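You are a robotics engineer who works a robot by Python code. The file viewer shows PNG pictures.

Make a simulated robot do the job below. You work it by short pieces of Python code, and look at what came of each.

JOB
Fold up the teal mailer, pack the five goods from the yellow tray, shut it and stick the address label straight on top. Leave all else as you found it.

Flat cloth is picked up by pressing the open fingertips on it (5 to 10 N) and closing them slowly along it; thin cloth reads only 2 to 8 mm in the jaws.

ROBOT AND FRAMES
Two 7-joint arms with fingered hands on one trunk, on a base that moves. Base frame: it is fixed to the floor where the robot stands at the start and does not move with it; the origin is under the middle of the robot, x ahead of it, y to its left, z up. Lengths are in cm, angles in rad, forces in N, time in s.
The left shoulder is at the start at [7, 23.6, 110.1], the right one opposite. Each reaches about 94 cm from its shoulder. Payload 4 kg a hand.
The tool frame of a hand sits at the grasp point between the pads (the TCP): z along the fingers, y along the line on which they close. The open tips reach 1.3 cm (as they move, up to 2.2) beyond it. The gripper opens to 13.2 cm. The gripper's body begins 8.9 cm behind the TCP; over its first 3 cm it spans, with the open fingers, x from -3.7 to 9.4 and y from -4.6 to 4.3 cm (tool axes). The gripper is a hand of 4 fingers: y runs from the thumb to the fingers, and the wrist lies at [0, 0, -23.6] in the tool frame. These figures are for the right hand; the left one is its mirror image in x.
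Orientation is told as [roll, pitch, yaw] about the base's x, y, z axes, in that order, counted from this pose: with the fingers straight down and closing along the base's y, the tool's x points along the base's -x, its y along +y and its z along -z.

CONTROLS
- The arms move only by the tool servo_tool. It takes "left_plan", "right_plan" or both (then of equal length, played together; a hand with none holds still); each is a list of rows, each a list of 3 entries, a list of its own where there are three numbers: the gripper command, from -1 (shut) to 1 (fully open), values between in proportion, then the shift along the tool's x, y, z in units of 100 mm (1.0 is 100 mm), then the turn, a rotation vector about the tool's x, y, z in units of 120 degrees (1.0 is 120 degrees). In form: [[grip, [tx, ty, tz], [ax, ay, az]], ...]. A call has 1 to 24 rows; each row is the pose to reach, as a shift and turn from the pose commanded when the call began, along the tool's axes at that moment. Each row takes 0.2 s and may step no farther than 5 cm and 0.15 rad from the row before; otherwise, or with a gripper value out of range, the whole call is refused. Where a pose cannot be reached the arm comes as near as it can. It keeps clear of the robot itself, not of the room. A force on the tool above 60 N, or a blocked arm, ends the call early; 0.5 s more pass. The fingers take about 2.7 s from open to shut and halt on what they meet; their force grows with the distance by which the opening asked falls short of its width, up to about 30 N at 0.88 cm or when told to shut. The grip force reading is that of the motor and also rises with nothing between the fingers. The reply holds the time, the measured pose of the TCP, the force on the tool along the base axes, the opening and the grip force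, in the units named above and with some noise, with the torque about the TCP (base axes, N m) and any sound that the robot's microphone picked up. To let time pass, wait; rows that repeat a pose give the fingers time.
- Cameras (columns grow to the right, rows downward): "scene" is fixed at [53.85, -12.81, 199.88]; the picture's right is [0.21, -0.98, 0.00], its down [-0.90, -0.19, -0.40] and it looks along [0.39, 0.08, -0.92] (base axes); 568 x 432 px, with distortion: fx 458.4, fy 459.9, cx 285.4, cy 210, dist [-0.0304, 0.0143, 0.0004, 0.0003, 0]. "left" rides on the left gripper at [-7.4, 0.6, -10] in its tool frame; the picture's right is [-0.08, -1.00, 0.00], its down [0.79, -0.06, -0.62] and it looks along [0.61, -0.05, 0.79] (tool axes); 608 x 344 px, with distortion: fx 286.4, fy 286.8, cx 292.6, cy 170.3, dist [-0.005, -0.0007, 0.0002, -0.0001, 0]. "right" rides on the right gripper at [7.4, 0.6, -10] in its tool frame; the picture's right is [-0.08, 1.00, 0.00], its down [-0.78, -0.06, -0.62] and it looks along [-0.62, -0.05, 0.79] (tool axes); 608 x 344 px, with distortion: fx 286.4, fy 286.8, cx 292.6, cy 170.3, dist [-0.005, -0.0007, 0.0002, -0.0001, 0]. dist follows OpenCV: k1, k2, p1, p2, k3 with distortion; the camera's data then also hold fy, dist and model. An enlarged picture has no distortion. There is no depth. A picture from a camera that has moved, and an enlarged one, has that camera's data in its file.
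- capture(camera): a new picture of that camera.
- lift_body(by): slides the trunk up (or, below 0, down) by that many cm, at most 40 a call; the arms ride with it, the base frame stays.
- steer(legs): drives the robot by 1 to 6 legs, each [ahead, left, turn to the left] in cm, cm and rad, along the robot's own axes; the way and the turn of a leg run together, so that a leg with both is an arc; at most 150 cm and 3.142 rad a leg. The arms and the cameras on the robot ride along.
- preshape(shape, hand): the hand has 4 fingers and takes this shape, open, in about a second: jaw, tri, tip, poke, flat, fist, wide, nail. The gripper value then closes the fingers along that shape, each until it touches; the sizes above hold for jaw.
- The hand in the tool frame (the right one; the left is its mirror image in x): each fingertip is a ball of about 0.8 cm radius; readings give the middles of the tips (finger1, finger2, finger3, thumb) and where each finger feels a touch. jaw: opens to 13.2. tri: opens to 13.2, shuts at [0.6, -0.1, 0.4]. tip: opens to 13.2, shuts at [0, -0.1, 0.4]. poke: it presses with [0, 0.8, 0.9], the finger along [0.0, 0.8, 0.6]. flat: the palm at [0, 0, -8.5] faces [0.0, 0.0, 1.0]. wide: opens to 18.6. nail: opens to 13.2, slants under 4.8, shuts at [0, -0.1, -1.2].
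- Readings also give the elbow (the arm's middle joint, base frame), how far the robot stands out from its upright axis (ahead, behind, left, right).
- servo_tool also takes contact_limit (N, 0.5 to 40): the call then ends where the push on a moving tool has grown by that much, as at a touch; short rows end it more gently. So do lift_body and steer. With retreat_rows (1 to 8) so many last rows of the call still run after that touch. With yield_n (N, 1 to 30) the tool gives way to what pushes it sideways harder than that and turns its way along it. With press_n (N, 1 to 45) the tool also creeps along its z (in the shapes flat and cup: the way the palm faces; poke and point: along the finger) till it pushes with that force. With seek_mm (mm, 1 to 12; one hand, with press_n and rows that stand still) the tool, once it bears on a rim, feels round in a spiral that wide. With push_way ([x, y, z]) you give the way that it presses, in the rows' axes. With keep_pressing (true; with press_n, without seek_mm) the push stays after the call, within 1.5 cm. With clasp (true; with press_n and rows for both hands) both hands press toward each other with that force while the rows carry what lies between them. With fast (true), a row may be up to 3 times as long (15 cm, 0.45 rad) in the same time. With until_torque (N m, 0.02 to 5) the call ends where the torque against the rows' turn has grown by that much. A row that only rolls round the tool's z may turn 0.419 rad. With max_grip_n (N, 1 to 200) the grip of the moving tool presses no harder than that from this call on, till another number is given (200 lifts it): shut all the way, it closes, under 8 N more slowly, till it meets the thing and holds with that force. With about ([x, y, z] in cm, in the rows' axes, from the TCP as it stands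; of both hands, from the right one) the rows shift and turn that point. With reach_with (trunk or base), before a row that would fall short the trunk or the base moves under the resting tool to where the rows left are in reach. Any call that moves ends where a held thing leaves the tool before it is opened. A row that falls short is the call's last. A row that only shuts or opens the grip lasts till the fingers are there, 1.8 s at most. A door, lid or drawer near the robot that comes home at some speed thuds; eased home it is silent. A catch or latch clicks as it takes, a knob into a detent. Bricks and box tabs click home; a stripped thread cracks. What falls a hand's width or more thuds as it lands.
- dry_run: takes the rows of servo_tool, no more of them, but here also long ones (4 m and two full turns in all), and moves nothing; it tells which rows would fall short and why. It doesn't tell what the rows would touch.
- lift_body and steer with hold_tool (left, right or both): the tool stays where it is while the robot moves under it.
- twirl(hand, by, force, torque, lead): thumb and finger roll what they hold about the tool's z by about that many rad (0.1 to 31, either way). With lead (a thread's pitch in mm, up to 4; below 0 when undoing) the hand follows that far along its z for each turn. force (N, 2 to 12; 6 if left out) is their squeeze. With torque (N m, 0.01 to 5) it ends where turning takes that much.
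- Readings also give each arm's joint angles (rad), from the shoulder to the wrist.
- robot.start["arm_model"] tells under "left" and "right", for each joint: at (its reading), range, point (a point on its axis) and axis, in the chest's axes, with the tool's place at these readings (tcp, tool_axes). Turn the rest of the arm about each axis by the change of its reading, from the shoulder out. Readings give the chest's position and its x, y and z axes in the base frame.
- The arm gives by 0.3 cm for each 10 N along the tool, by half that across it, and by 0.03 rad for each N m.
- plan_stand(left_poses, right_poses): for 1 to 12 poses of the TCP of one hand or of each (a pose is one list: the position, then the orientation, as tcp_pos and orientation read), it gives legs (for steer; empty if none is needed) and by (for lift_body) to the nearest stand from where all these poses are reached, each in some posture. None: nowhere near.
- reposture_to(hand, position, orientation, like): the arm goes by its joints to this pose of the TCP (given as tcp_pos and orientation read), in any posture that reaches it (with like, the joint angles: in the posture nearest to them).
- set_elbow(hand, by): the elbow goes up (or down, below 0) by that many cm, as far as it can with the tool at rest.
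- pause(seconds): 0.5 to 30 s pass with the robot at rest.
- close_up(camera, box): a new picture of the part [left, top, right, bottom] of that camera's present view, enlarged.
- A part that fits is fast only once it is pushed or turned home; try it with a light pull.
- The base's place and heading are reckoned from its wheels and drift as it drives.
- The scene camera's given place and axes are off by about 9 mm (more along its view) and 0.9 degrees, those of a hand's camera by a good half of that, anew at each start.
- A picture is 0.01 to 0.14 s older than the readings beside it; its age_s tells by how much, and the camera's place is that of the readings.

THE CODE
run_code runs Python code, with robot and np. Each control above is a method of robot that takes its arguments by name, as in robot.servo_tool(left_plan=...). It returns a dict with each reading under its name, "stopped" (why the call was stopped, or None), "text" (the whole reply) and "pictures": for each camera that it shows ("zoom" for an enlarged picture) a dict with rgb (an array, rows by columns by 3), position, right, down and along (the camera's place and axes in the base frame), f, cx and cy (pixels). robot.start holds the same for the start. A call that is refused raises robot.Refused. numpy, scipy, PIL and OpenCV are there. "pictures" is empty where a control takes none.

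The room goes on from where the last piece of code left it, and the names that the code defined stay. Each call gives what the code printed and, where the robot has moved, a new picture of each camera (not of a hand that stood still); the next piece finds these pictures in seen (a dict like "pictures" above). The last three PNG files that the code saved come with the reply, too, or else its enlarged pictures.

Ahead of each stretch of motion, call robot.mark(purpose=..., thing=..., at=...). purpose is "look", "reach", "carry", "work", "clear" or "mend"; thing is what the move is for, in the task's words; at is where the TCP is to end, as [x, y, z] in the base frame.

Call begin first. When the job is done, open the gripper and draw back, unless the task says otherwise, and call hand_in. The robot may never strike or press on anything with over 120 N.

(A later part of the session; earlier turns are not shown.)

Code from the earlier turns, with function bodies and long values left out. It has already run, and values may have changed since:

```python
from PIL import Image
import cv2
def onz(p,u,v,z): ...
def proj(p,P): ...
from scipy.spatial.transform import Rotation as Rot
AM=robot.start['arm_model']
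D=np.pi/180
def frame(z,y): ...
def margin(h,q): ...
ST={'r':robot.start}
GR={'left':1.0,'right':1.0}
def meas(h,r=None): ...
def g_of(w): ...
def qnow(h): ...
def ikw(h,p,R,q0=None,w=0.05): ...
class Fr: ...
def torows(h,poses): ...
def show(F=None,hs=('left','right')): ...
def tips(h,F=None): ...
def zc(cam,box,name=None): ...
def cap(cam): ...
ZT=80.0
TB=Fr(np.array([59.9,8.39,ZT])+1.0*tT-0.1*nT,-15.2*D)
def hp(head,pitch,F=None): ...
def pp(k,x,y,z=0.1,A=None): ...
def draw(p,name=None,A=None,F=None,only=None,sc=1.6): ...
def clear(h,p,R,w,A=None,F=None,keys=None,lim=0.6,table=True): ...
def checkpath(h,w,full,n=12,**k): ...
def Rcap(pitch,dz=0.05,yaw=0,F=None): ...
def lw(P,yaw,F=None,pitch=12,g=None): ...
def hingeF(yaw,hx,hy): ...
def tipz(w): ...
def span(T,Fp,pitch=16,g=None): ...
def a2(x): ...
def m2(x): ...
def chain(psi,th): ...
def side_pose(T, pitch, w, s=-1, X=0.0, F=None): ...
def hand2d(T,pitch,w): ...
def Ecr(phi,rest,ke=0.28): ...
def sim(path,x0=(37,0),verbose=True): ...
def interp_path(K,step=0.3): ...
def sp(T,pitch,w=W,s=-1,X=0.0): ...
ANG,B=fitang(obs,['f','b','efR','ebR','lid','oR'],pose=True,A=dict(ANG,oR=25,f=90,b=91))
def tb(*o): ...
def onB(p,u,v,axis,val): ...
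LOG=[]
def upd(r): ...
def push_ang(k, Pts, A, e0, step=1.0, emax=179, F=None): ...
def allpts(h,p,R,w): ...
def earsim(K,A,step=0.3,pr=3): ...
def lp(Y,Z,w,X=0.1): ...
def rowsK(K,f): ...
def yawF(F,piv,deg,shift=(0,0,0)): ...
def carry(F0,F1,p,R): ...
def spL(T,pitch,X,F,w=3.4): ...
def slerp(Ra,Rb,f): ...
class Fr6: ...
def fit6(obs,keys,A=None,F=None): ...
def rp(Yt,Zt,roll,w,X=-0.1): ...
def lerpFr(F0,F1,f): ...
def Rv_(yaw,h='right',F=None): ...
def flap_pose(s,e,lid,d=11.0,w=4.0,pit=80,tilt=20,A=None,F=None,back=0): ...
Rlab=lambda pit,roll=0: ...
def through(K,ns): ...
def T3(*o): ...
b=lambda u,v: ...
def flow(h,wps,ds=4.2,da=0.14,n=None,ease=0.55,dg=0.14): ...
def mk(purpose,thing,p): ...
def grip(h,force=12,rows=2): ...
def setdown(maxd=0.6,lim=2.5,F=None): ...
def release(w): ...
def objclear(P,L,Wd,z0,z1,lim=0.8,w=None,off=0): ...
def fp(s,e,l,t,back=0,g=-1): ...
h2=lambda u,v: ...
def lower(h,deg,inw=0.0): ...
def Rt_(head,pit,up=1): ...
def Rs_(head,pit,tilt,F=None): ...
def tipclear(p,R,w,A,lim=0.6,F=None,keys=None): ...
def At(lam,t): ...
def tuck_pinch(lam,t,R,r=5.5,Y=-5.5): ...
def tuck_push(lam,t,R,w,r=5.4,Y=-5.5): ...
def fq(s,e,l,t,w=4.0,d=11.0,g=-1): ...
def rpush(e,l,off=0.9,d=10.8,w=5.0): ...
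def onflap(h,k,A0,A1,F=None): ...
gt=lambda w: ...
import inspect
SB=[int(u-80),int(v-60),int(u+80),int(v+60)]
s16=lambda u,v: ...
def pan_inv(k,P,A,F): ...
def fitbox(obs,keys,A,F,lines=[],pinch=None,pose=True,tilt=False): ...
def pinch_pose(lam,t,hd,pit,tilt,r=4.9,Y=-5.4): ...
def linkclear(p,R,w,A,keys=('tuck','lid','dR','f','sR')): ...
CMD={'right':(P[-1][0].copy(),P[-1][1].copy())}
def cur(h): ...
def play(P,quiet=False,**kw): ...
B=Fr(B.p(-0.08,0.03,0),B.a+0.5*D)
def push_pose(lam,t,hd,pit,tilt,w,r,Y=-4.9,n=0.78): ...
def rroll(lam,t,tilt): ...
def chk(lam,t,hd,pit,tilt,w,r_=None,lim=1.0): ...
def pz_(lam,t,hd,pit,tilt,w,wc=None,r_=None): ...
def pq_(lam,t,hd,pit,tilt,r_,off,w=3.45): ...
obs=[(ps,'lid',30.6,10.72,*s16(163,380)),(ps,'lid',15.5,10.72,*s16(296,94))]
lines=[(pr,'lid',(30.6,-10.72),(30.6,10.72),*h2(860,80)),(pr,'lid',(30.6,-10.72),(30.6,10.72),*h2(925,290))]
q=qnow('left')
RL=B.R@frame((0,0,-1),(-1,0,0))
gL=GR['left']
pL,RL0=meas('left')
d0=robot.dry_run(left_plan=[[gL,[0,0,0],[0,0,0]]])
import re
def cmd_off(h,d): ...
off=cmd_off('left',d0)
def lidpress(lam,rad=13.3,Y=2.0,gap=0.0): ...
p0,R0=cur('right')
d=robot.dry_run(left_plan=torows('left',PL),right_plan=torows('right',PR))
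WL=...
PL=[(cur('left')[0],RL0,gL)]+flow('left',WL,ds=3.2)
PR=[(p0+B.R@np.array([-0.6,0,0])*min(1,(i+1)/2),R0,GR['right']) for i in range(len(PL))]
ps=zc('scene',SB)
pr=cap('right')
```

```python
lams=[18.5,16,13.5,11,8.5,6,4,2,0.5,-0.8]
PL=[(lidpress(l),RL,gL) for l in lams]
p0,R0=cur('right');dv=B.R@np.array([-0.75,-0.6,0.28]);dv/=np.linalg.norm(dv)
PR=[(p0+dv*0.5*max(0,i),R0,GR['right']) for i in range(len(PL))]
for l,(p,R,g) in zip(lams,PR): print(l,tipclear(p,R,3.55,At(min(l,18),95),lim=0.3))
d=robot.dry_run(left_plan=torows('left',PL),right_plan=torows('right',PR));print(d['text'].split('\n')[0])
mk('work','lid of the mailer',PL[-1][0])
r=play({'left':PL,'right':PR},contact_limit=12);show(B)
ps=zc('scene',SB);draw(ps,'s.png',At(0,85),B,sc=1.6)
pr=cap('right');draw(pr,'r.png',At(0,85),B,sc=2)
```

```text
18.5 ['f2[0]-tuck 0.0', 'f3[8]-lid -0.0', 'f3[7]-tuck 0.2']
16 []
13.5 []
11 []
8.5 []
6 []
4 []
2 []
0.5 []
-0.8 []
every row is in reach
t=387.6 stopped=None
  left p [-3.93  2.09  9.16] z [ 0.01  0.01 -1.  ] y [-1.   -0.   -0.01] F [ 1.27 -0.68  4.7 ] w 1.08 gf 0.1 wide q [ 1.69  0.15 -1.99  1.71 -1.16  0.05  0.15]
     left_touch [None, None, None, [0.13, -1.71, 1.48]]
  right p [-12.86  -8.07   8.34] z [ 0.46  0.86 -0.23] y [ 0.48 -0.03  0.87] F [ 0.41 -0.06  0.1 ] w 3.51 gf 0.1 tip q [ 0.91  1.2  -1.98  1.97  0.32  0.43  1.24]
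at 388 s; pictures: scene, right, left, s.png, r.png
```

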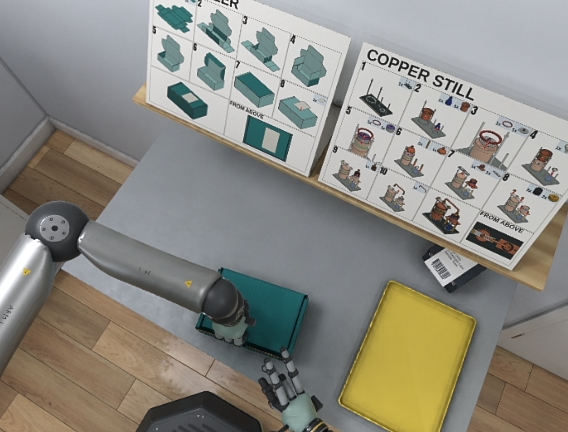

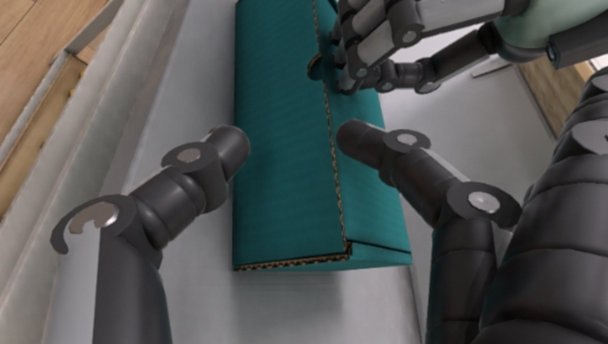

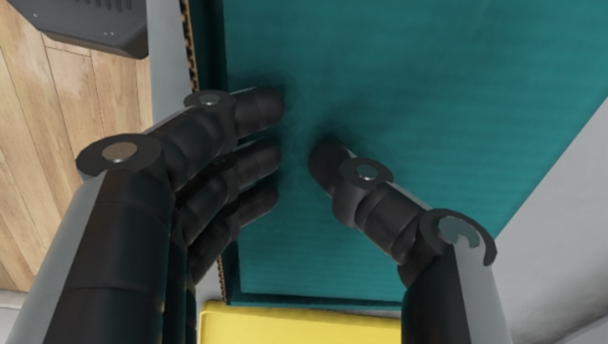

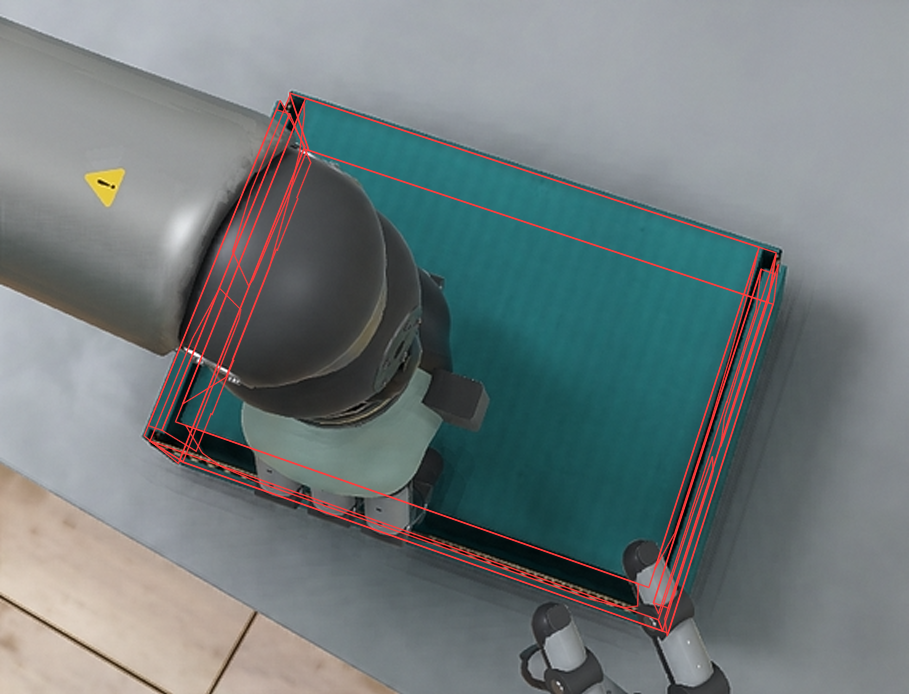

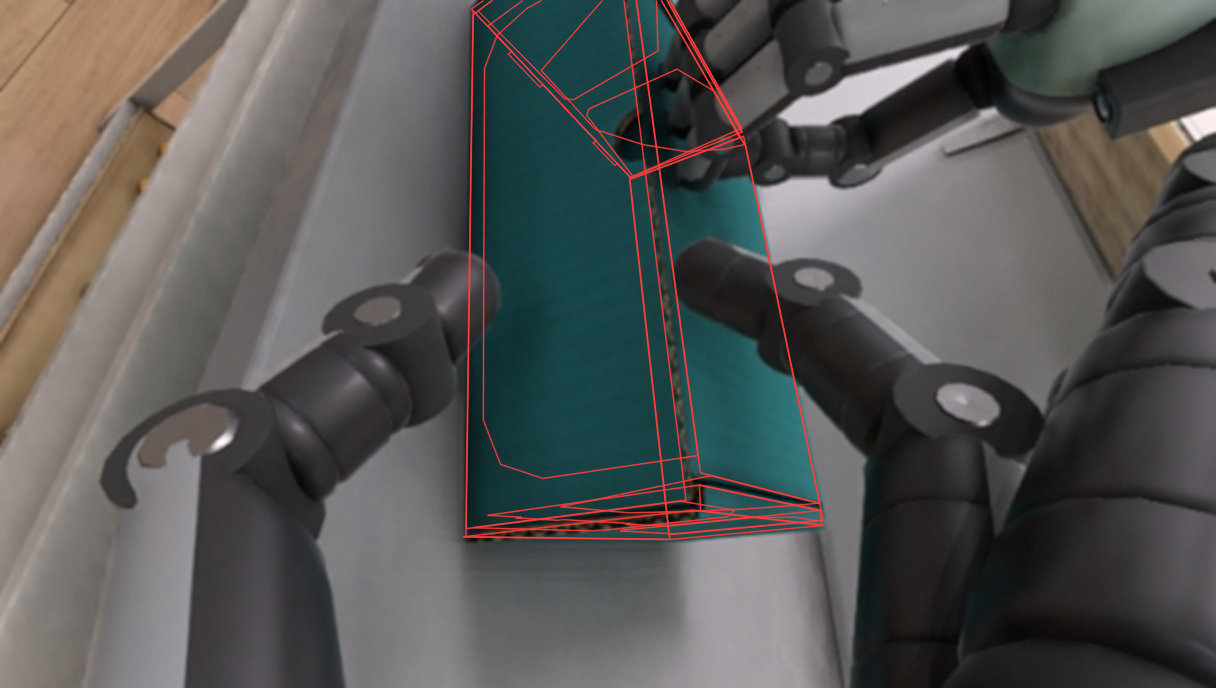

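```python
mk('work','lid of the mailer',meas('left')[0])
r=upd(robot.servo_tool(left_plan=[[gL,[0,0,0],[0,0,0]]]*4,press_n=9));CMD.clear();show(B,('left',))
pr=cap('right');pz=zc('right',[240,160,460,285],'rz.png')
pl=cap('left');pz2=zc('left',[140,0,608,344],'lz.png')
```

```text
t=388.6 stopped=None
  left p [-3.83  2.09  9.12] z [ 0.01  0.   -1.  ] y [-1.   -0.   -0.01] F [ 1.51 -0.05  9.9 ] w 1.18 gf 0.1 wide q [ 1.69  0.14 -1.99  1.71 -1.16  0.05  0.15]
     left_touch [None, None, None, [0.1, -1.63, 1.4]]
at 389 s; pictures: scene, rz.png, lz.png
```

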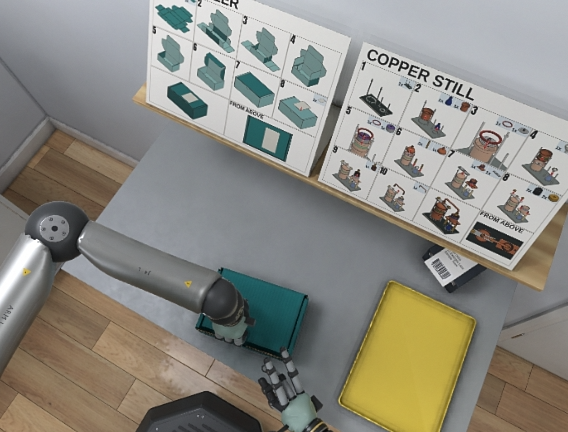

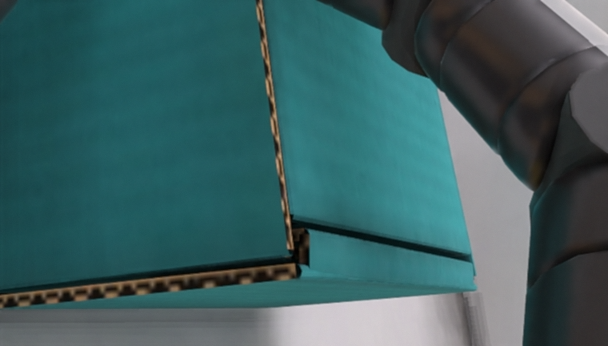

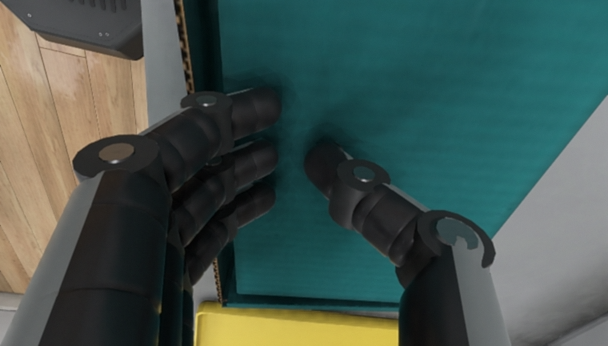

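```python
Hm=cv2.getPerspectiveTransform(np.float32([[309,194],[451,258],[429,342],[293,280]]),np.float32([[7.9,11.9],[7.9,-11.9],[-7.9,-11.9],[-7.9,11.9]]))
print(cv2.perspectiveTransform(np.float32([[[366,233],[410,252],[394,316],[353,297]]]),Hm)[0])
def Rhand(F,head,pit,al):
    Lx=hp(head,pit);Ly=np.array([-np.sin(head*D),np.cos(head*D),0]);Lz=np.cross(Lx,Ly)
    return F.R@frame(np.cos(al*D)*Lx+np.sin(al*D)*Ly,Lz)
q=qnow('right');print(q,AM['right']['range'])
pk=TB.p(43.4+1.1*np.cos(30.5*D),-40.1-1.1*np.sin(30.5*D),7.4)
for al in (0,15,30,45):
    o=[]
    for nm,p,R in [('place',B.p(-3.5,-2,11.6),Rhand(B,0,23,al)),('above',B.p(-3.5,-2,15),Rhand(B,0,23,al)),('back',B.p(-9,-4,13),Rhand(B,0,23,al)),('pick',pk,Rhand(TB,-30.5,15,al)),('pre',pk-TB.R@hp(-30.5,0)*12+[0,0,3],Rhand(TB,-30.5,15,al))]:
        res=ikw('right',p,R,q);o.append('%s e%.2f m%.2f %s'%(nm,res[1],margin('right',res[0]),np.round(res[0],1)))
    print(al,*o,sep='\n   ')
```

```text
[[ 5.73  1.86]
 [ 5.87 -5.52]
 [-6.14 -5.43]
 [-6.09  1.72]]
[ 0.91  1.2  -1.98  1.97  0.32  0.43  1.24] [[-1.15192, 2.96706], [-0.40143, 2.56563], [-2.56563, 2.56563], [0.03491, 2.51327], [-1.46608, 1.46608], [-2.00713, 2.00713], [-3.00197, 3.00197]]
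0
   place e0.00 m0.04 [ 0.4  0.5 -1.5  2.1  1.4 -0.8 -0. ]
   above e0.00 m0.00 [ 0.3  0.4 -1.5  2.2  1.5 -0.8 -0.2]
   back e0.00 m0.00 [ 0.2  0.5 -1.5  2.3  1.5 -0.6 -0.2]
   pick e0.00 m0.87 [ 0.9  0.5 -1.5  0.9  0.5 -0.9  1.5]
   pre e0.00 m0.50 [ 1.   0.6 -1.8  1.4  1.  -1.3  1.2]
15
   place e0.00 m0.32 [ 0.7  0.8 -1.8  2.2  1.  -0.7  0.6]
   above e0.00 m0.23 [ 0.7  0.8 -1.8  2.3  1.  -0.8  0.6]
   back e0.00 m0.16 [ 0.5  0.9 -1.8  2.4  1.1 -0.7  0.4]
   pick e0.00 m0.98 [ 0.9  0.6 -1.5  1.   0.5 -0.6  1.5]
   pre e0.00 m0.66 [ 0.9  0.8 -1.6  1.5  0.8 -0.9  1.2]
30
   place e0.00 m0.35 [ 0.8  0.9 -1.9  2.2  0.6 -0.4  1. ]
   above e0.00 m0.26 [ 0.9  1.  -1.9  2.3  0.5 -0.5  1. ]
   back e0.00 m0.20 [ 0.8  1.1 -1.9  2.3  0.7 -0.4  0.9]
   pick e0.00 m0.94 [ 0.9  0.7 -1.5  1.   0.4 -0.2  1.6]
   pre e0.00 m0.81 [ 0.9  0.9 -1.7  1.6  0.7 -0.5  1.4]
45
   place e0.00 m0.46 [ 0.9  1.  -1.9  2.1  0.4 -0.1  1.2]
   above e0.00 m0.38 [ 1.   1.1 -1.9  2.1  0.3 -0.1  1.2]
   back e0.00 m0.31 [ 0.9  1.2 -1.9  2.2  0.4 -0.   1.1]
   pick e0.00 m0.73 [ 0.9  0.7 -1.5  0.8  0.4  0.2  1.6]
   pre e0.00 m0.88 [ 0.9  1.  -1.7  1.5  0.6 -0.2  1.5]
at 389 s; pictures: none, as the robot has not moved
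```

```python
ASH=At(-1,84);ANG.update(lid=ASH['lid'],tuck=84)
Rpk=Rhand(TB,-30.5,15,30);ldir=TB.R@hp(-30.5,0)
ppre=pk-ldir*8.5+np.array([0,0,2.2])
p0,R0=cur('right');g3=g_of(3.5)
WR=[(B.p(-14,-14,11.5),slerp(R0,Rpk,0.15),g3),(TB.p(9,-29,15),slerp(R0,Rpk,0.5),g3),(TB.p(25,-35,13),slerp(R0,Rpk,0.88),g3),(ppre,Rpk,g3)]
PR=flow('right',WR)
offl=cmd_off('left',robot.dry_run(left_plan=[[gL,[0,0,0],[0,0,0]]]));CMD['left']=(meas('left')[0]+offl,RL);print(offl)
WLw=[(B.p(-3.6,2.2,11.0),RL,gL),(B.p(0,3.5,15),RL,gL),(B.p(7,5,17),RL,gL)]
PL=flow('left',WLw,n=len(PR))
for p,R,g in PR:
    c=tipclear(p,R,3.5,ANG,lim=2.0)
    if c: print(TB.inv(p),c)
print(len(PR),TB.inv(ppre),tipclear(pk-Rpk@[0,-0.1,0.42],Rpk,3.5,ANG))
d=robot.dry_run(left_plan=torows('left',PL),right_plan=torows('right',PR));print(d['text'].split('\n')[0])
```

```text
[-0.04 -0.   -0.36]
13 [ 37.02 -36.34   9.6 ] []
every row is in reach
at 389 s; pictures: scene
```

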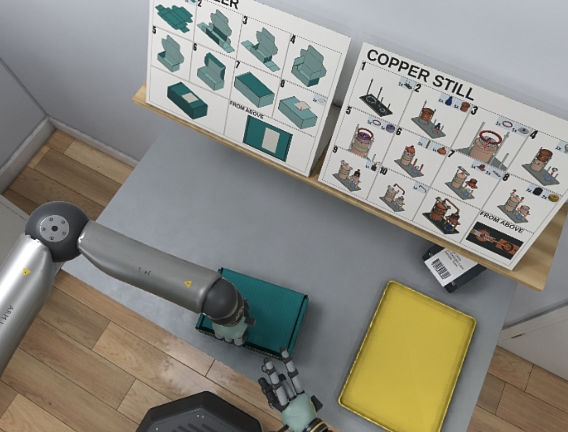

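```python
mk('reach','address label',PR[-1][0])
r=play({'left':PL,'right':PR});show(TB)
pr=cap('right');Image.fromarray(cv2.resize(pr['rgb'],None,fx=2,fy=2,interpolation=cv2.INTER_CUBIC)).save('r.png')
ps=zc('scene',SB);draw(ps,'s.png',ANG,B,sc=1.6)
pl=cap('left');draw(pl,'l.png',ANG,B,only=['lid','f','sR','sL','b'],sc=2)
```

```text
t=392.4 stopped=None
  left p [19.49  1.69 16.96] z [ 0.    0.01 -1.  ] y [-0.99 -0.17 -0.  ] F [-1.18 -0.22 -0.7 ] w 1.09 gf 0.1 wide q [ 1.82  0.19 -1.98  1.45 -1.24  0.28 -0.15]
  right p [ 37.15 -36.15   9.31] z [ 0.97  0.01 -0.22] y [ 0.22 -0.13  0.97] F [ 0.12 -0.07 -0.3 ] w 3.51 gf 0.1 tip q [ 0.96  0.88 -1.76  1.42  0.62 -0.51  1.51]
at 392 s; pictures: scene, right, left, r.png, s.png, l.png
```

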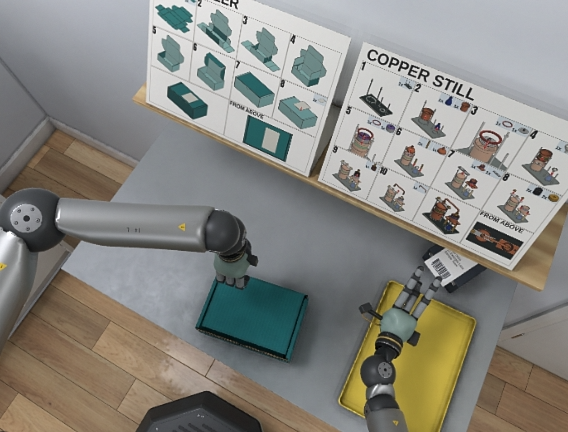

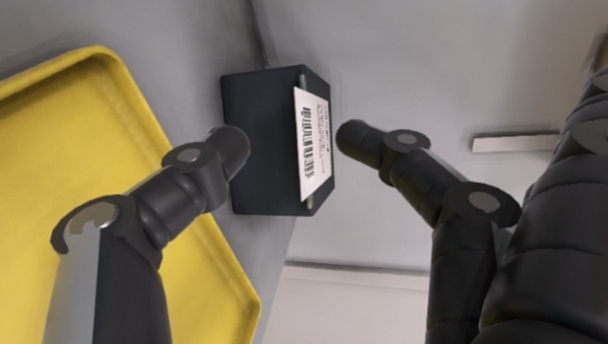

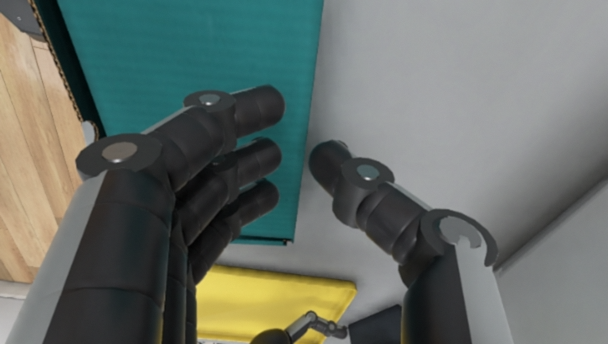

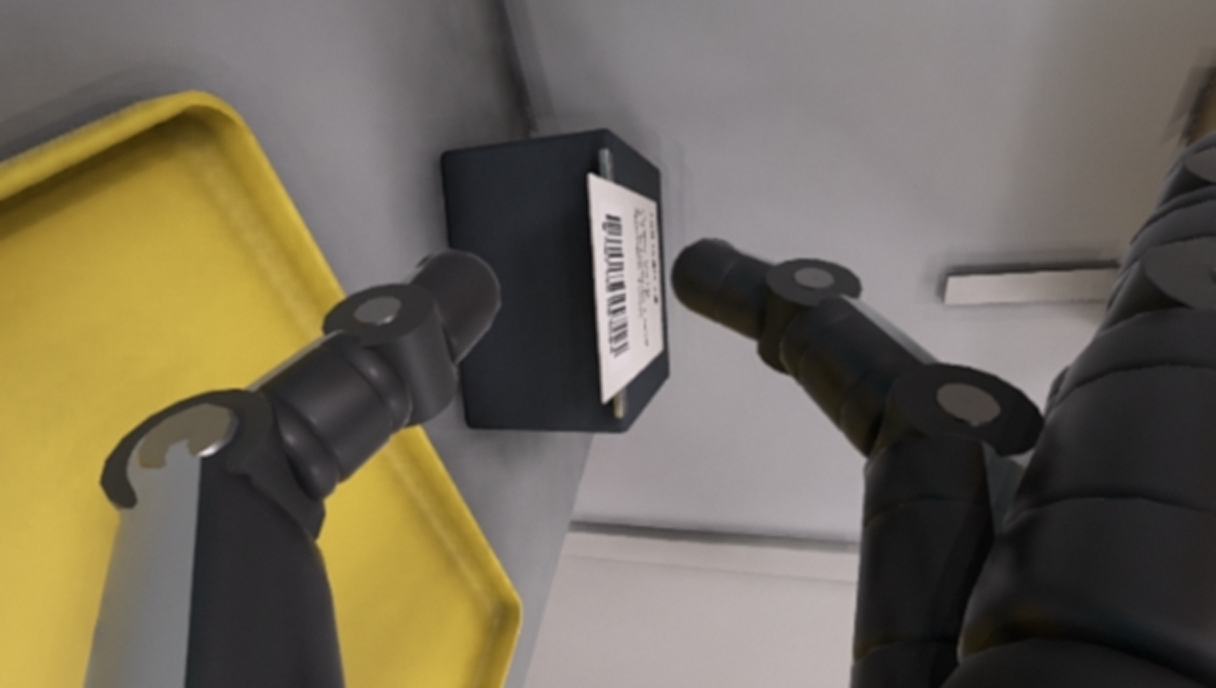

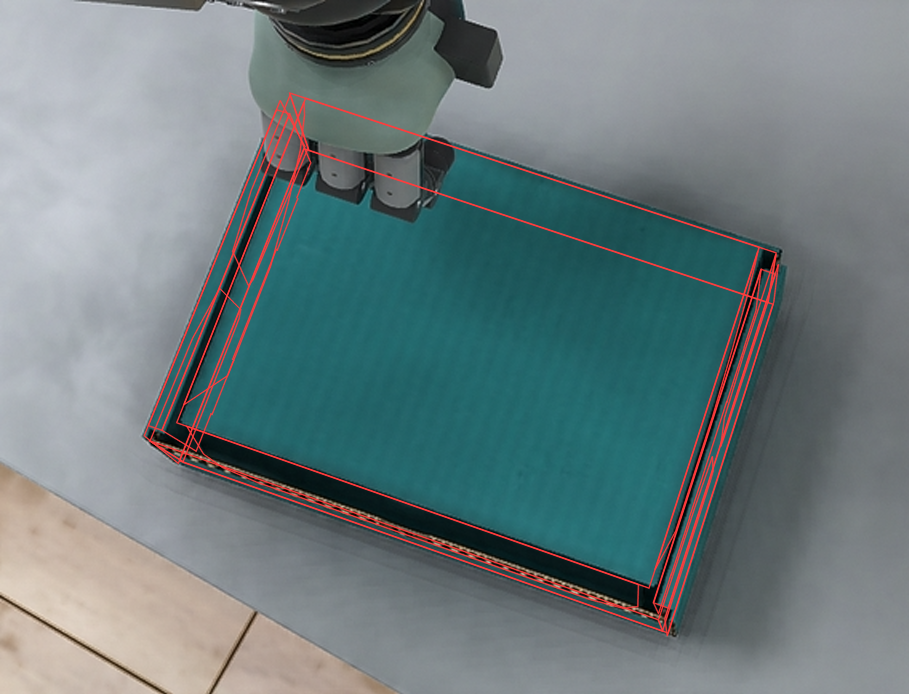

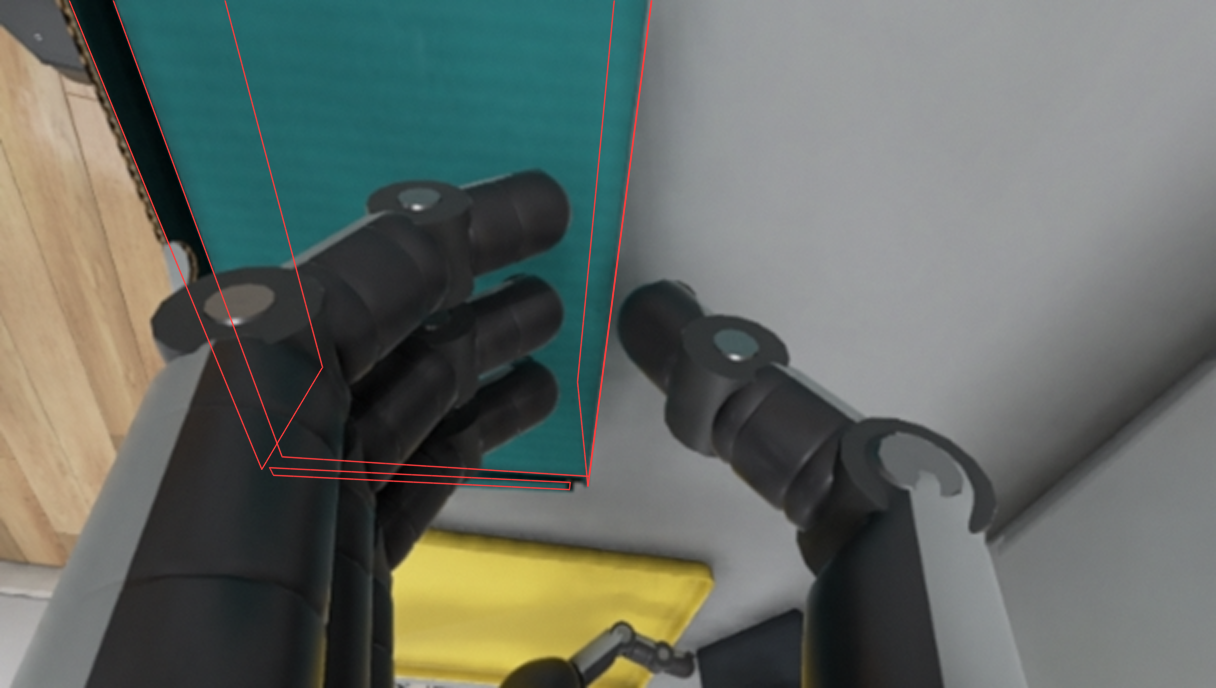

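```python
pzr=zc('right',[200,55,400,225],'rz.png')
pzs=zc('scene',[410,235,500,303],'lab.png')
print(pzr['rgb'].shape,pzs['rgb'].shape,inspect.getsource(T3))
```

```text
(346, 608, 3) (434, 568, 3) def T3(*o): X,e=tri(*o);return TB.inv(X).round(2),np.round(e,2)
at 392 s; pictures: rz.png, lab.png
```

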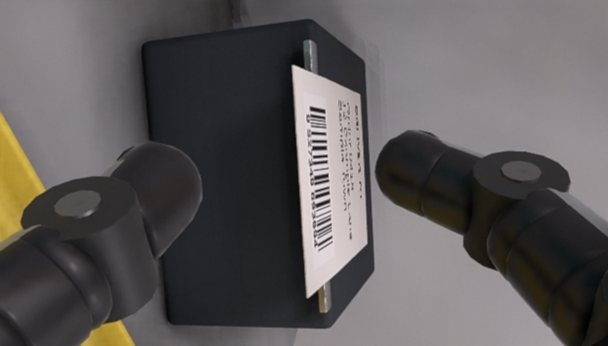

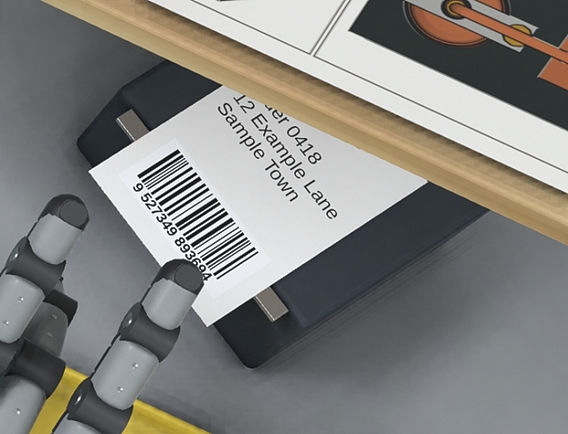

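```python
c1=T3((pzr,292,65),(pzs,89,171));c2=T3((pzr,306.5,298),(pzs,208,327))
b1=T3((pzr,306,41),(pzs,116,120));b2=T3((pzr,320,312),(pzs,273,322))
e1=T3((pzr,309,20),(pzs,118,95));e2=T3((pzr,327,329),(pzs,303,333))
print(c1,c2,b1,b2,e1,e2,sep='\n')
cm=(c1[0]+c2[0])/2;wv=c1[0]-c2[0];hd=np.degrees(np.arctan2(-wv[0],wv[1]));print(cm,np.linalg.norm(wv),hd)
LF=Fr(TB.p(cm[0],cm[1],0),TB.a+hd*D)
for n,x in zip('c1 c2 b1 b2 e1 e2'.split(),(c1,c2,b1,b2,e1,e2)): print(n,LF.inv(TB.p(*x[0])))
for uv in [(360,93),(367,246),(292,65),(306.5,298)]: print(uv,LF.inv(onz(pzr,*uv,ZT+cm[2])))
for uv in [(143,45),(168,323)]: print('foot',LF.inv(onz(pzr,*uv,ZT+0.2)))
for uv in [(222,86),(426,183)]: print('side',LF.inv(onz(pzs,*uv,ZT+cm[2])))
# far corners on the label's side lines
for uv,yy in [((360,93),3.8),((367,246),-3.8)]:
    a=LF.inv(pzr['position']);b=LF.inv(onz(pzr,*uv,ZT+cm[2]));s=(yy-a[1])/(b[1]-a[1]);print('far',a+s*(b-a))
print(LF.inv(pzr['position']))
```

```text
(array([ 45.42, -36.87,   7.27]), array([0.07, 0.07]))
(array([ 41.54, -43.51,   7.24]), array([0.01, 0.01]))
(array([ 48.03, -37.07,   7.16]), array([0.06, 0.06]))
(array([ 43.04, -45.77,   7.02]), array([0.02, 0.02]))
(array([ 49.11, -36.72,   7.12]), array([0.09, 0.09]))
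(array([ 43.19, -46.96,   7.06]), array([0.06, 0.06]))
[ 43.48 -40.19   7.25] 7.690572150366969 -30.299339274203156
c1 [0.   3.85 7.27]
c2 [-0.   -3.85  7.24]
b1 [2.35 4.99 7.16]
b2 [ 2.44 -5.04  7.02]
e1 [3.11 5.84 7.12]
e2 [ 3.17 -5.99  7.06]
(360, 93) [12.28  3.97  7.25]
(367, 246) [12.07 -4.11  7.25]
(292, 65) [0.03 3.92 7.25]
(306.5, 298) [-0.05 -3.82  7.25]
foot [2.95 5.83 0.2 ]
foot [ 2.74 -5.71  0.2 ]
side [6.97 3.77 7.25]
side [11.35 -3.86  7.25]
far [10.44  3.8   7.58]
far [10.25 -3.8   7.58]
[-18.64   1.08  12.74]
at 392 s; pictures: none, as the robot has not moved
```

```python
Rpk=Rhand(LF,0,14,30);pk=LF.p(1.15,0,7.25);ptcp=pk-Rpk@np.array([0,-0.1,0.42])
WR=[(ptcp+LF.R@np.array([-4,0,0.35]),Rpk,g_of(2.8)),(ptcp+LF.R@np.array([-1.8,0,0.03]),Rpk,g_of(2.4)),(ptcp,Rpk,g_of(2.2))]
PR=flow('right',WR,ds=1.7);print(len(PR))
d=robot.dry_run(right_plan=torows('right',PR));print(d['text'].split('\n')[0])
mk('reach','address label',ptcp)
r=play({'right':PR});show(LF,('right',));print(tips('right',LF),LF.inv(ptcp))
pzr=zc('right',[170,55,430,225],'rz.png')
```

```text
6
every row is in reach
t=394.5 stopped=None
  right p [ 0.86 -0.2   7.62] z [ 0.84  0.5  -0.21] y [ 0.24 -0.    0.97] F [ 0.5  -0.77  0.4 ] w 2.2 gf 0.1 tip q [ 0.97  0.73 -1.73  1.    0.52 -0.29  1.67]
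[[ 1.47  1.32 17.59]
 [ 1.71  0.06  9.23]
 [ 3.41 -2.84 17.42]
 [ 0.61 -0.09  5.62]] [ 0.82 -0.21  7.44]
at 395 s; pictures: scene, right, rz.png
```

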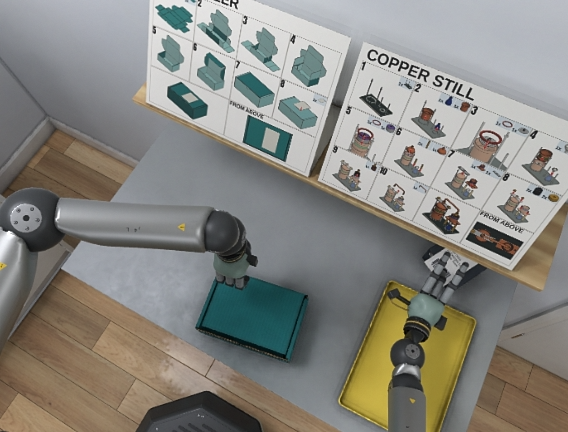

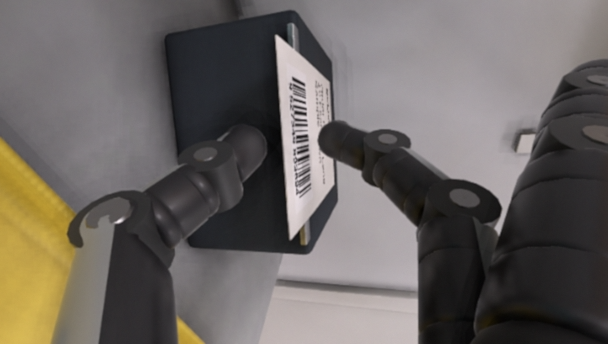

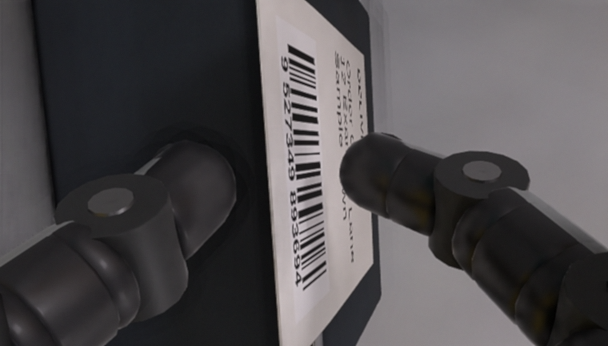

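```python
p0,R0=cur('right');pg=p0+np.array([0,0,-0.15])
mk('reach','address label',pg)
r=play({'right':[(pg,R0,-1)]*4},max_grip_n=8);show(LF,('right',));print(tips('right',LF),r['right_torque'])
pzr=zc('right',[170,55,430,225],'rz.png')
```

```text
t=395.8 stopped=None
  right p [ 0.84 -0.3   7.38] z [ 0.84  0.5  -0.21] y [ 0.24 -0.    0.97] F [0.07 0.5  0.6 ] w 0.27 gf 1.7 tip q [ 0.97  0.73 -1.73  1.    0.52 -0.28  1.67]
     right_touch [None, [-0.07, 0.33, 0.66], None, None]
[[ 1.44  1.24 17.35]
 [ 1.54 -0.09  8.22]
 [ 3.39 -2.92 17.18]
 [ 0.87 -0.15  6.43]] [0.0, 0.0, -0.02]
at 396 s; pictures: scene, right, rz.png
```

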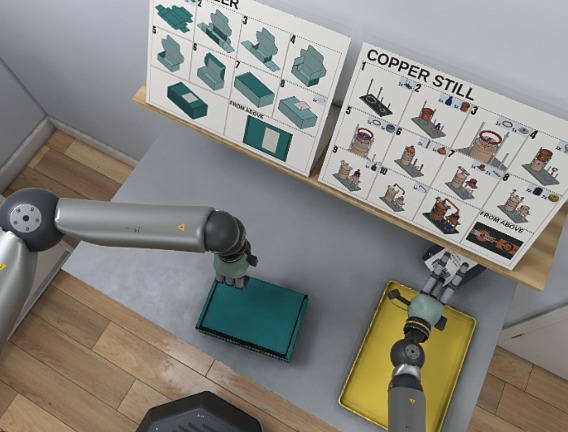

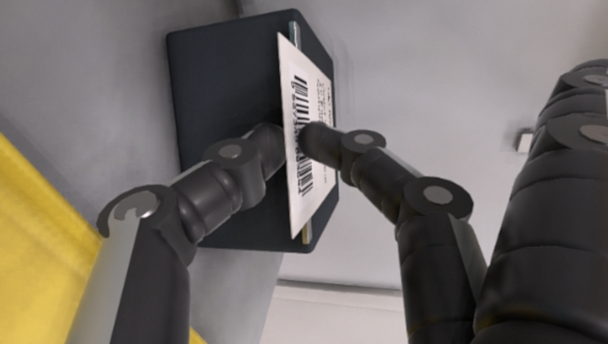

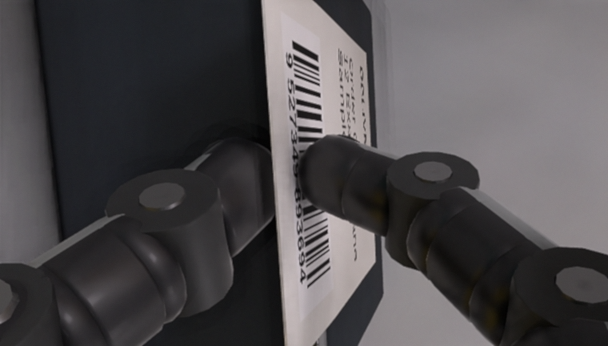

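```python
p0,R0=cur('right')
r=play({'right':[(p0,R0,-1)]*3},max_grip_n=8);show(LF,('right',))
if r['right_gripper_force']>6:
    p0,R0=cur('right');PR=[(p0+LF.R@np.array([-0.45,0,0.1])*i,R0,-1) for i in (0.6,1.5,2.5,3.5,4.5,5.5)]
    mk('work','address label',PR[-1][0])
    r=play({'right':PR},contact_limit=9);show(LF,('right',));print(tips('right',LF),r['right_torque'])
pzr=zc('right',[120,20,480,290],'rz.png')
```

```text
t=396.8 stopped=None
  right p [ 0.88 -0.27  7.43] z [ 0.84  0.5  -0.21] y [ 0.24 -0.    0.97] F [1.39 2.27 3.9 ] w 0.08 gf 7.9 tip q [ 0.97  0.73 -1.73  0.99  0.52 -0.28  1.67]
     right_touch [None, [-0.05, 0.18, 0.55], None, [0.04, 0.05, 0.14]]
  >> stopped in row 4 (right hand): the force on the tool changed by as much as was asked; the commanded pose now lies on the row's line, as far along as the tool got
  [right off target by 2.16 cm 0.003 rad]
  STOP stopped in row 4 (right hand): the force on the tool changed by as much as was asked; the commanded pose now lies on the row's line, as far along as the tool got
t=398.1 stopped=stopped in row 4 (right hand): the force on the tool changed by as much as was asked; the commanded pose now lies on the row's line, as far along as the tool got
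  right p [ 0.49 -0.39  7.6 ] z [ 0.84  0.5  -0.21] y [ 0.24 -0.    0.97] F [-1.55 -0.15  0.8 ] w 0.08 gf 8.1 tip q [ 0.96  0.74 -1.72  1.02  0.52 -0.29  1.66]
     right_touch [None, [-0.13, 0.2, 0.56], None, [0.09, -0.04, 0.09]]
[[ 1.51  1.6  16.34]
 [ 0.98 -0.22  8.24]
 [ 3.67 -2.41 15.54]
 [ 0.43 -0.27  6.85]] [-0.02, -0.03, -0.01]
at 398 s; pictures: scene, right, rz.png
```

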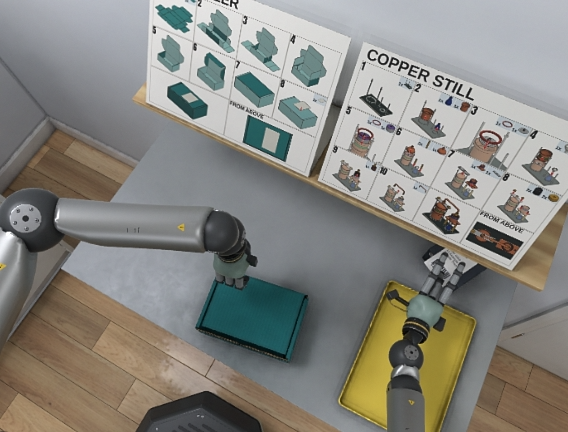

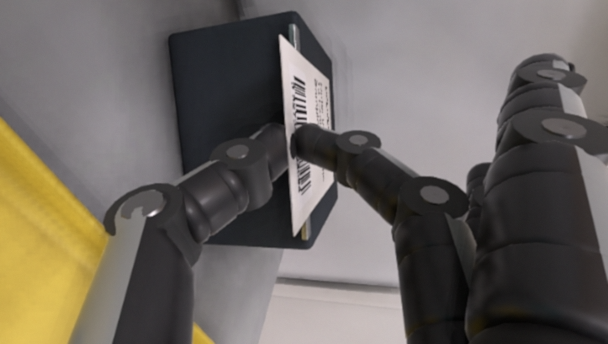

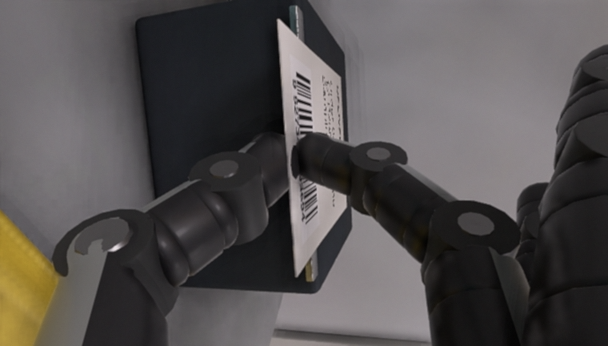

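```python
pr=cap('right')
def dots(p,Ps,name,sc=2):
    im=cv2.resize(p['rgb'],None,fx=sc,fy=sc,interpolation=cv2.INTER_CUBIC)
    for P in Ps:
        uv=(proj(p,P)[0]+.5)*sc-.5
        if np.abs(uv).max()<1e4: cv2.circle(im,tuple((uv*16).astype(int)),50,(255,0,0),1,cv2.LINE_AA,4)
    Image.fromarray(im).save(name)
KP=[TB.p(*x[0]) for x in (c1,c2,b1,b2,e1,e2)]+[LF.p(12.1,3.8,7.25),LF.p(12.1,-3.8,7.25),LF.p(2.95,5.83,0.2),LF.p(2.74,-5.71,0.2)]
dots(pr,KP,'r.png')
pzs=zc('scene',[410,235,500,303]);dots(pzs,KP,'lab.png',1.5)
print(LOG[-1])
```

```text
clock: 398.1
left_tcp_pos: [79.29, 5.93, 96.96]
left_orientation: [-0.002, -0.005, 1.474]
left_force: [0.3, -0.1, -0.3]
left_torque: [-0.02, 0.01, -0.01]
left_grip_width: 1.09
left_gripper_force: 0.0
left_shape: wide
left_fingertips: [[-2.32, 1.42, 0.4], [0.01, 1.43, 0.5], [2.26, 1.24, 0.44], [0.0, -1.57, 0.42]]
left_joint angles: [1.819, 0.195, -1.983, 1.449, -1.241, 0.278, -0.154]
left_elbow: [69.4, 32.09, 135.95]
right_tcp_pos: [91.56, -41.43, 87.6]
right_orientation: [1.358, 0.124, -1.858]
right_force: [-1.2, 1.0, 0.8]
right_torque: [-0.02, -0.03, -0.01]
right_grip_width: 0.08
right_gripper_force: 8.1
right_shape: tip
right_fingertips: [[2.32, 8.72, 0.01], [-0.01, 0.74, 0.36], [-2.3, 8.48, 0.0], [0.04, -0.74, 0.16]]
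right_touch: [-, [-0.13, 0.2, 0.56], -, [0.09, -0.04, 0.09]]
right_joint angles: [0.963, 0.738, -1.717, 1.021, 0.52, -0.293, 1.655]
right_elbow: [39.79, -34.36, 112.49]
right joints allow a turn about the tool's z of: [5.411, -5.236]
trunk travel left (down, up): [-76.9, 17.1]
robot x, y, heading: [22.92, 15.67, -0.263]
stands out: [84.1, 28.8, 35.0, 51.8]
chest position: [23.47, 15.95, 128.92]
chest axes: [[0.9658, -0.2593, -0.004], [0.2593, 0.9658, 0.0011], [0.0036, -0.0021, 1.0]]
stopped in row 4 (right hand): the force on the tool changed by as much as was asked; the commanded pose now lies on the row's line, as far along as the tool got
at 398 s; pictures: r.png, lab.png
```

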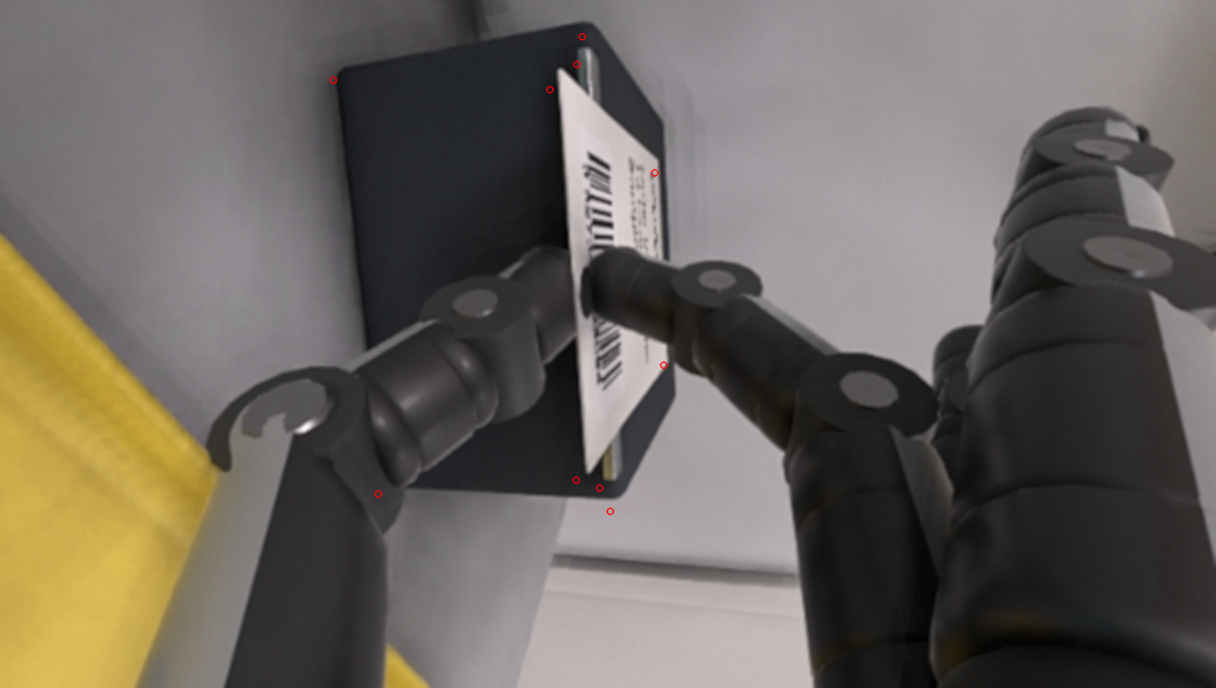

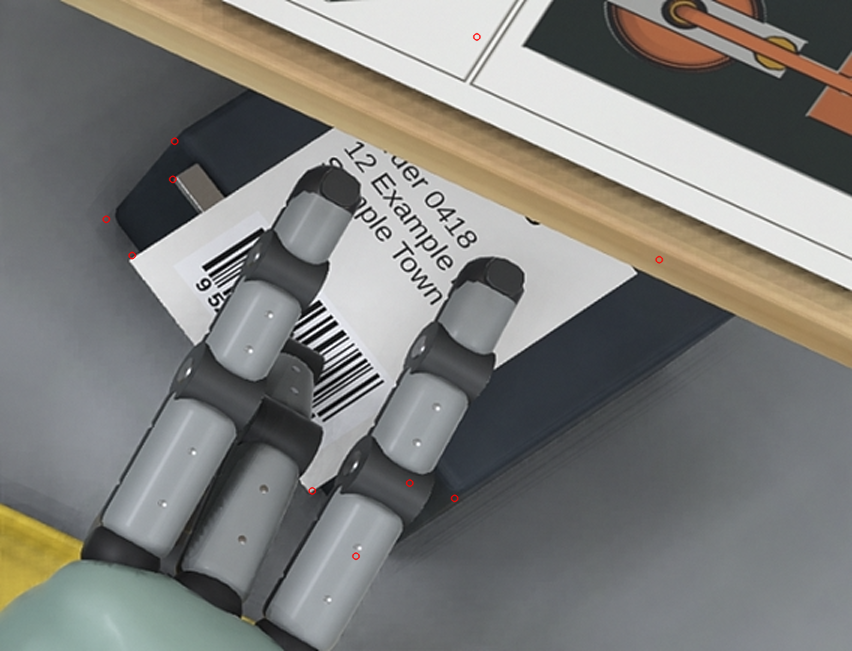

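```python
p0,R0=cur('right');PR=[]
for h_ in (0.25,0.6,1.0,1.45,1.9,2.35,2.8):
    PR.append((p0+LF.R@np.array([11.2-np.sqrt(11.2**2-(h_+0.2)**2),0,h_]),R0,-1))
mk('work','address label',PR[-1][0])
r=play({'right':PR},contact_limit=7,max_grip_n=10);show(LF,('right',));print(tips('right',LF),r['right_torque'])
pr=cap('right');dots(pr,KP,'r.png')
pzs=zc('scene',[410,235,500,303]);dots(pzs,KP,'lab.png',1.5)
```

```text
t=399.9 stopped=None
  right p [ 0.82 -0.33 10.37] z [ 0.84  0.5  -0.21] y [ 0.24 -0.    0.97] F [-0.21 -0.36 -0.3 ] w 0.04 gf 9.9 tip q [ 1.    0.79 -1.7   1.11  0.47 -0.32  1.63]
     right_touch [None, [0.04, 0.08, 0.36], None, [-0.06, 0.06, 0.27]]
[[ 1.83  1.66 19.11]
 [ 1.35 -0.12 10.89]
 [ 3.99 -2.35 18.31]
 [ 0.76 -0.24  9.76]] [-0.04, 0.01, -0.02]
at 400 s; pictures: scene, right, r.png, lab.png
```

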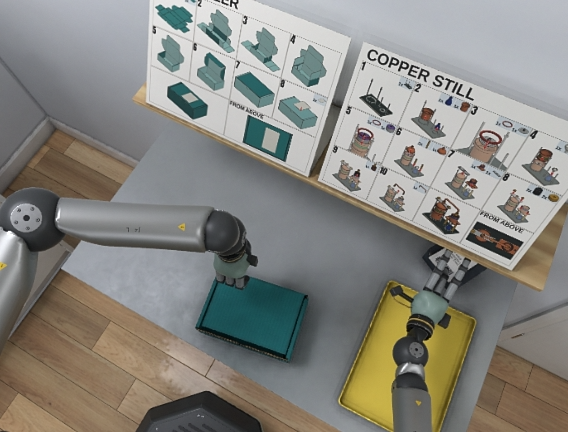

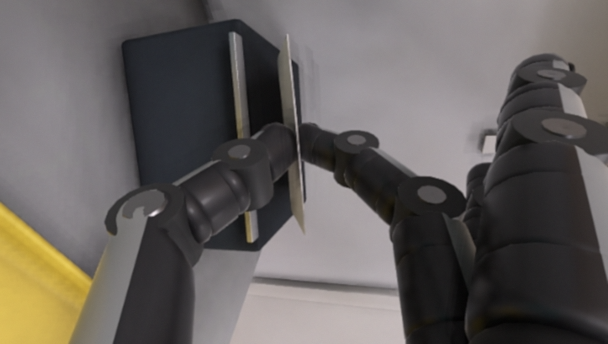

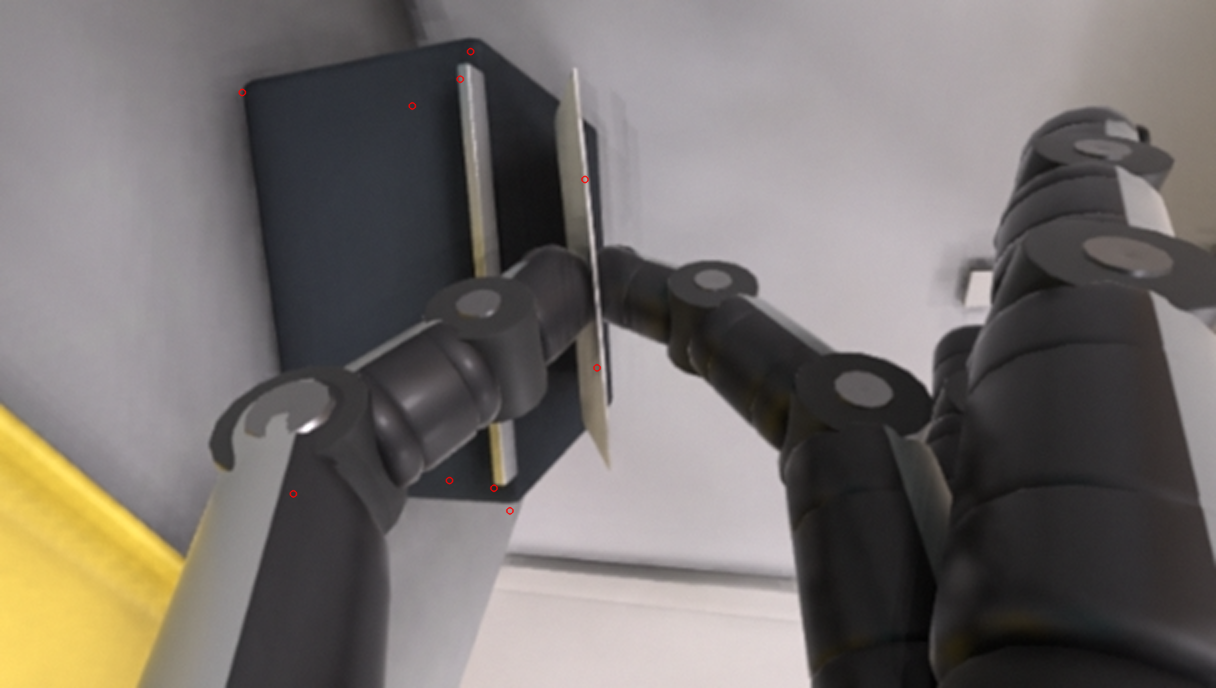

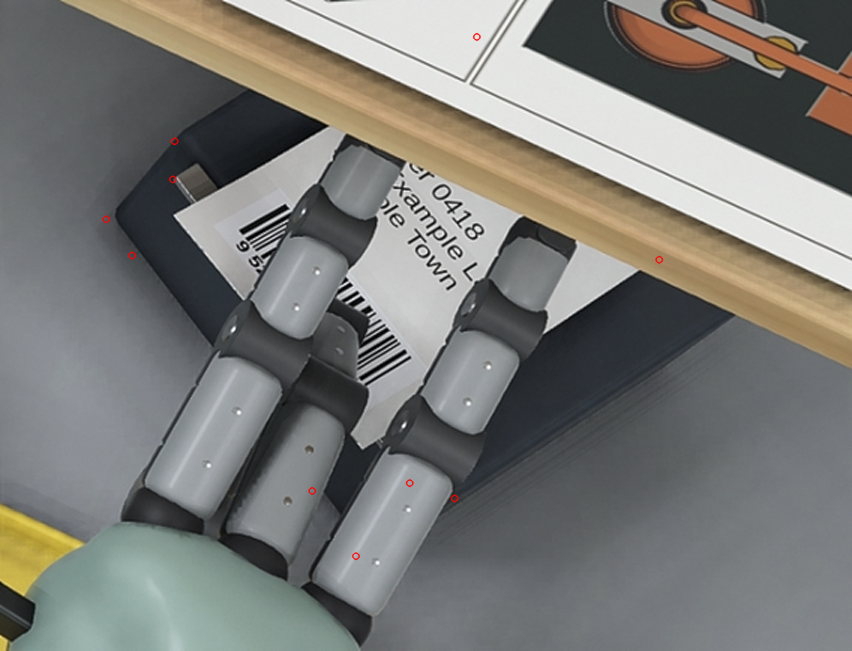

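```python
pzr=zc('right',[210,15,370,255],'rz.png')
pzl=zc('left',[300,280,440,344],'lz.png')
pzs=zc('scene',[410,235,500,303],'lab.png')
n1=T3((pr,*h2(575,68)),(pzs,116,144));n2=T3((pr,*h2(611,468)),(pzs,242,300))
print(LF.inv(TB.p(*n1[0])),n1[1],LF.inv(TB.p(*n2[0])),n2[1])
```

```text
[ 0.19  3.91 10.61] [0.17 0.17] [ 0.44 -3.73 10.69] [0.12 0.12]
at 400 s; pictures: rz.png, lz.png, lab.png
```

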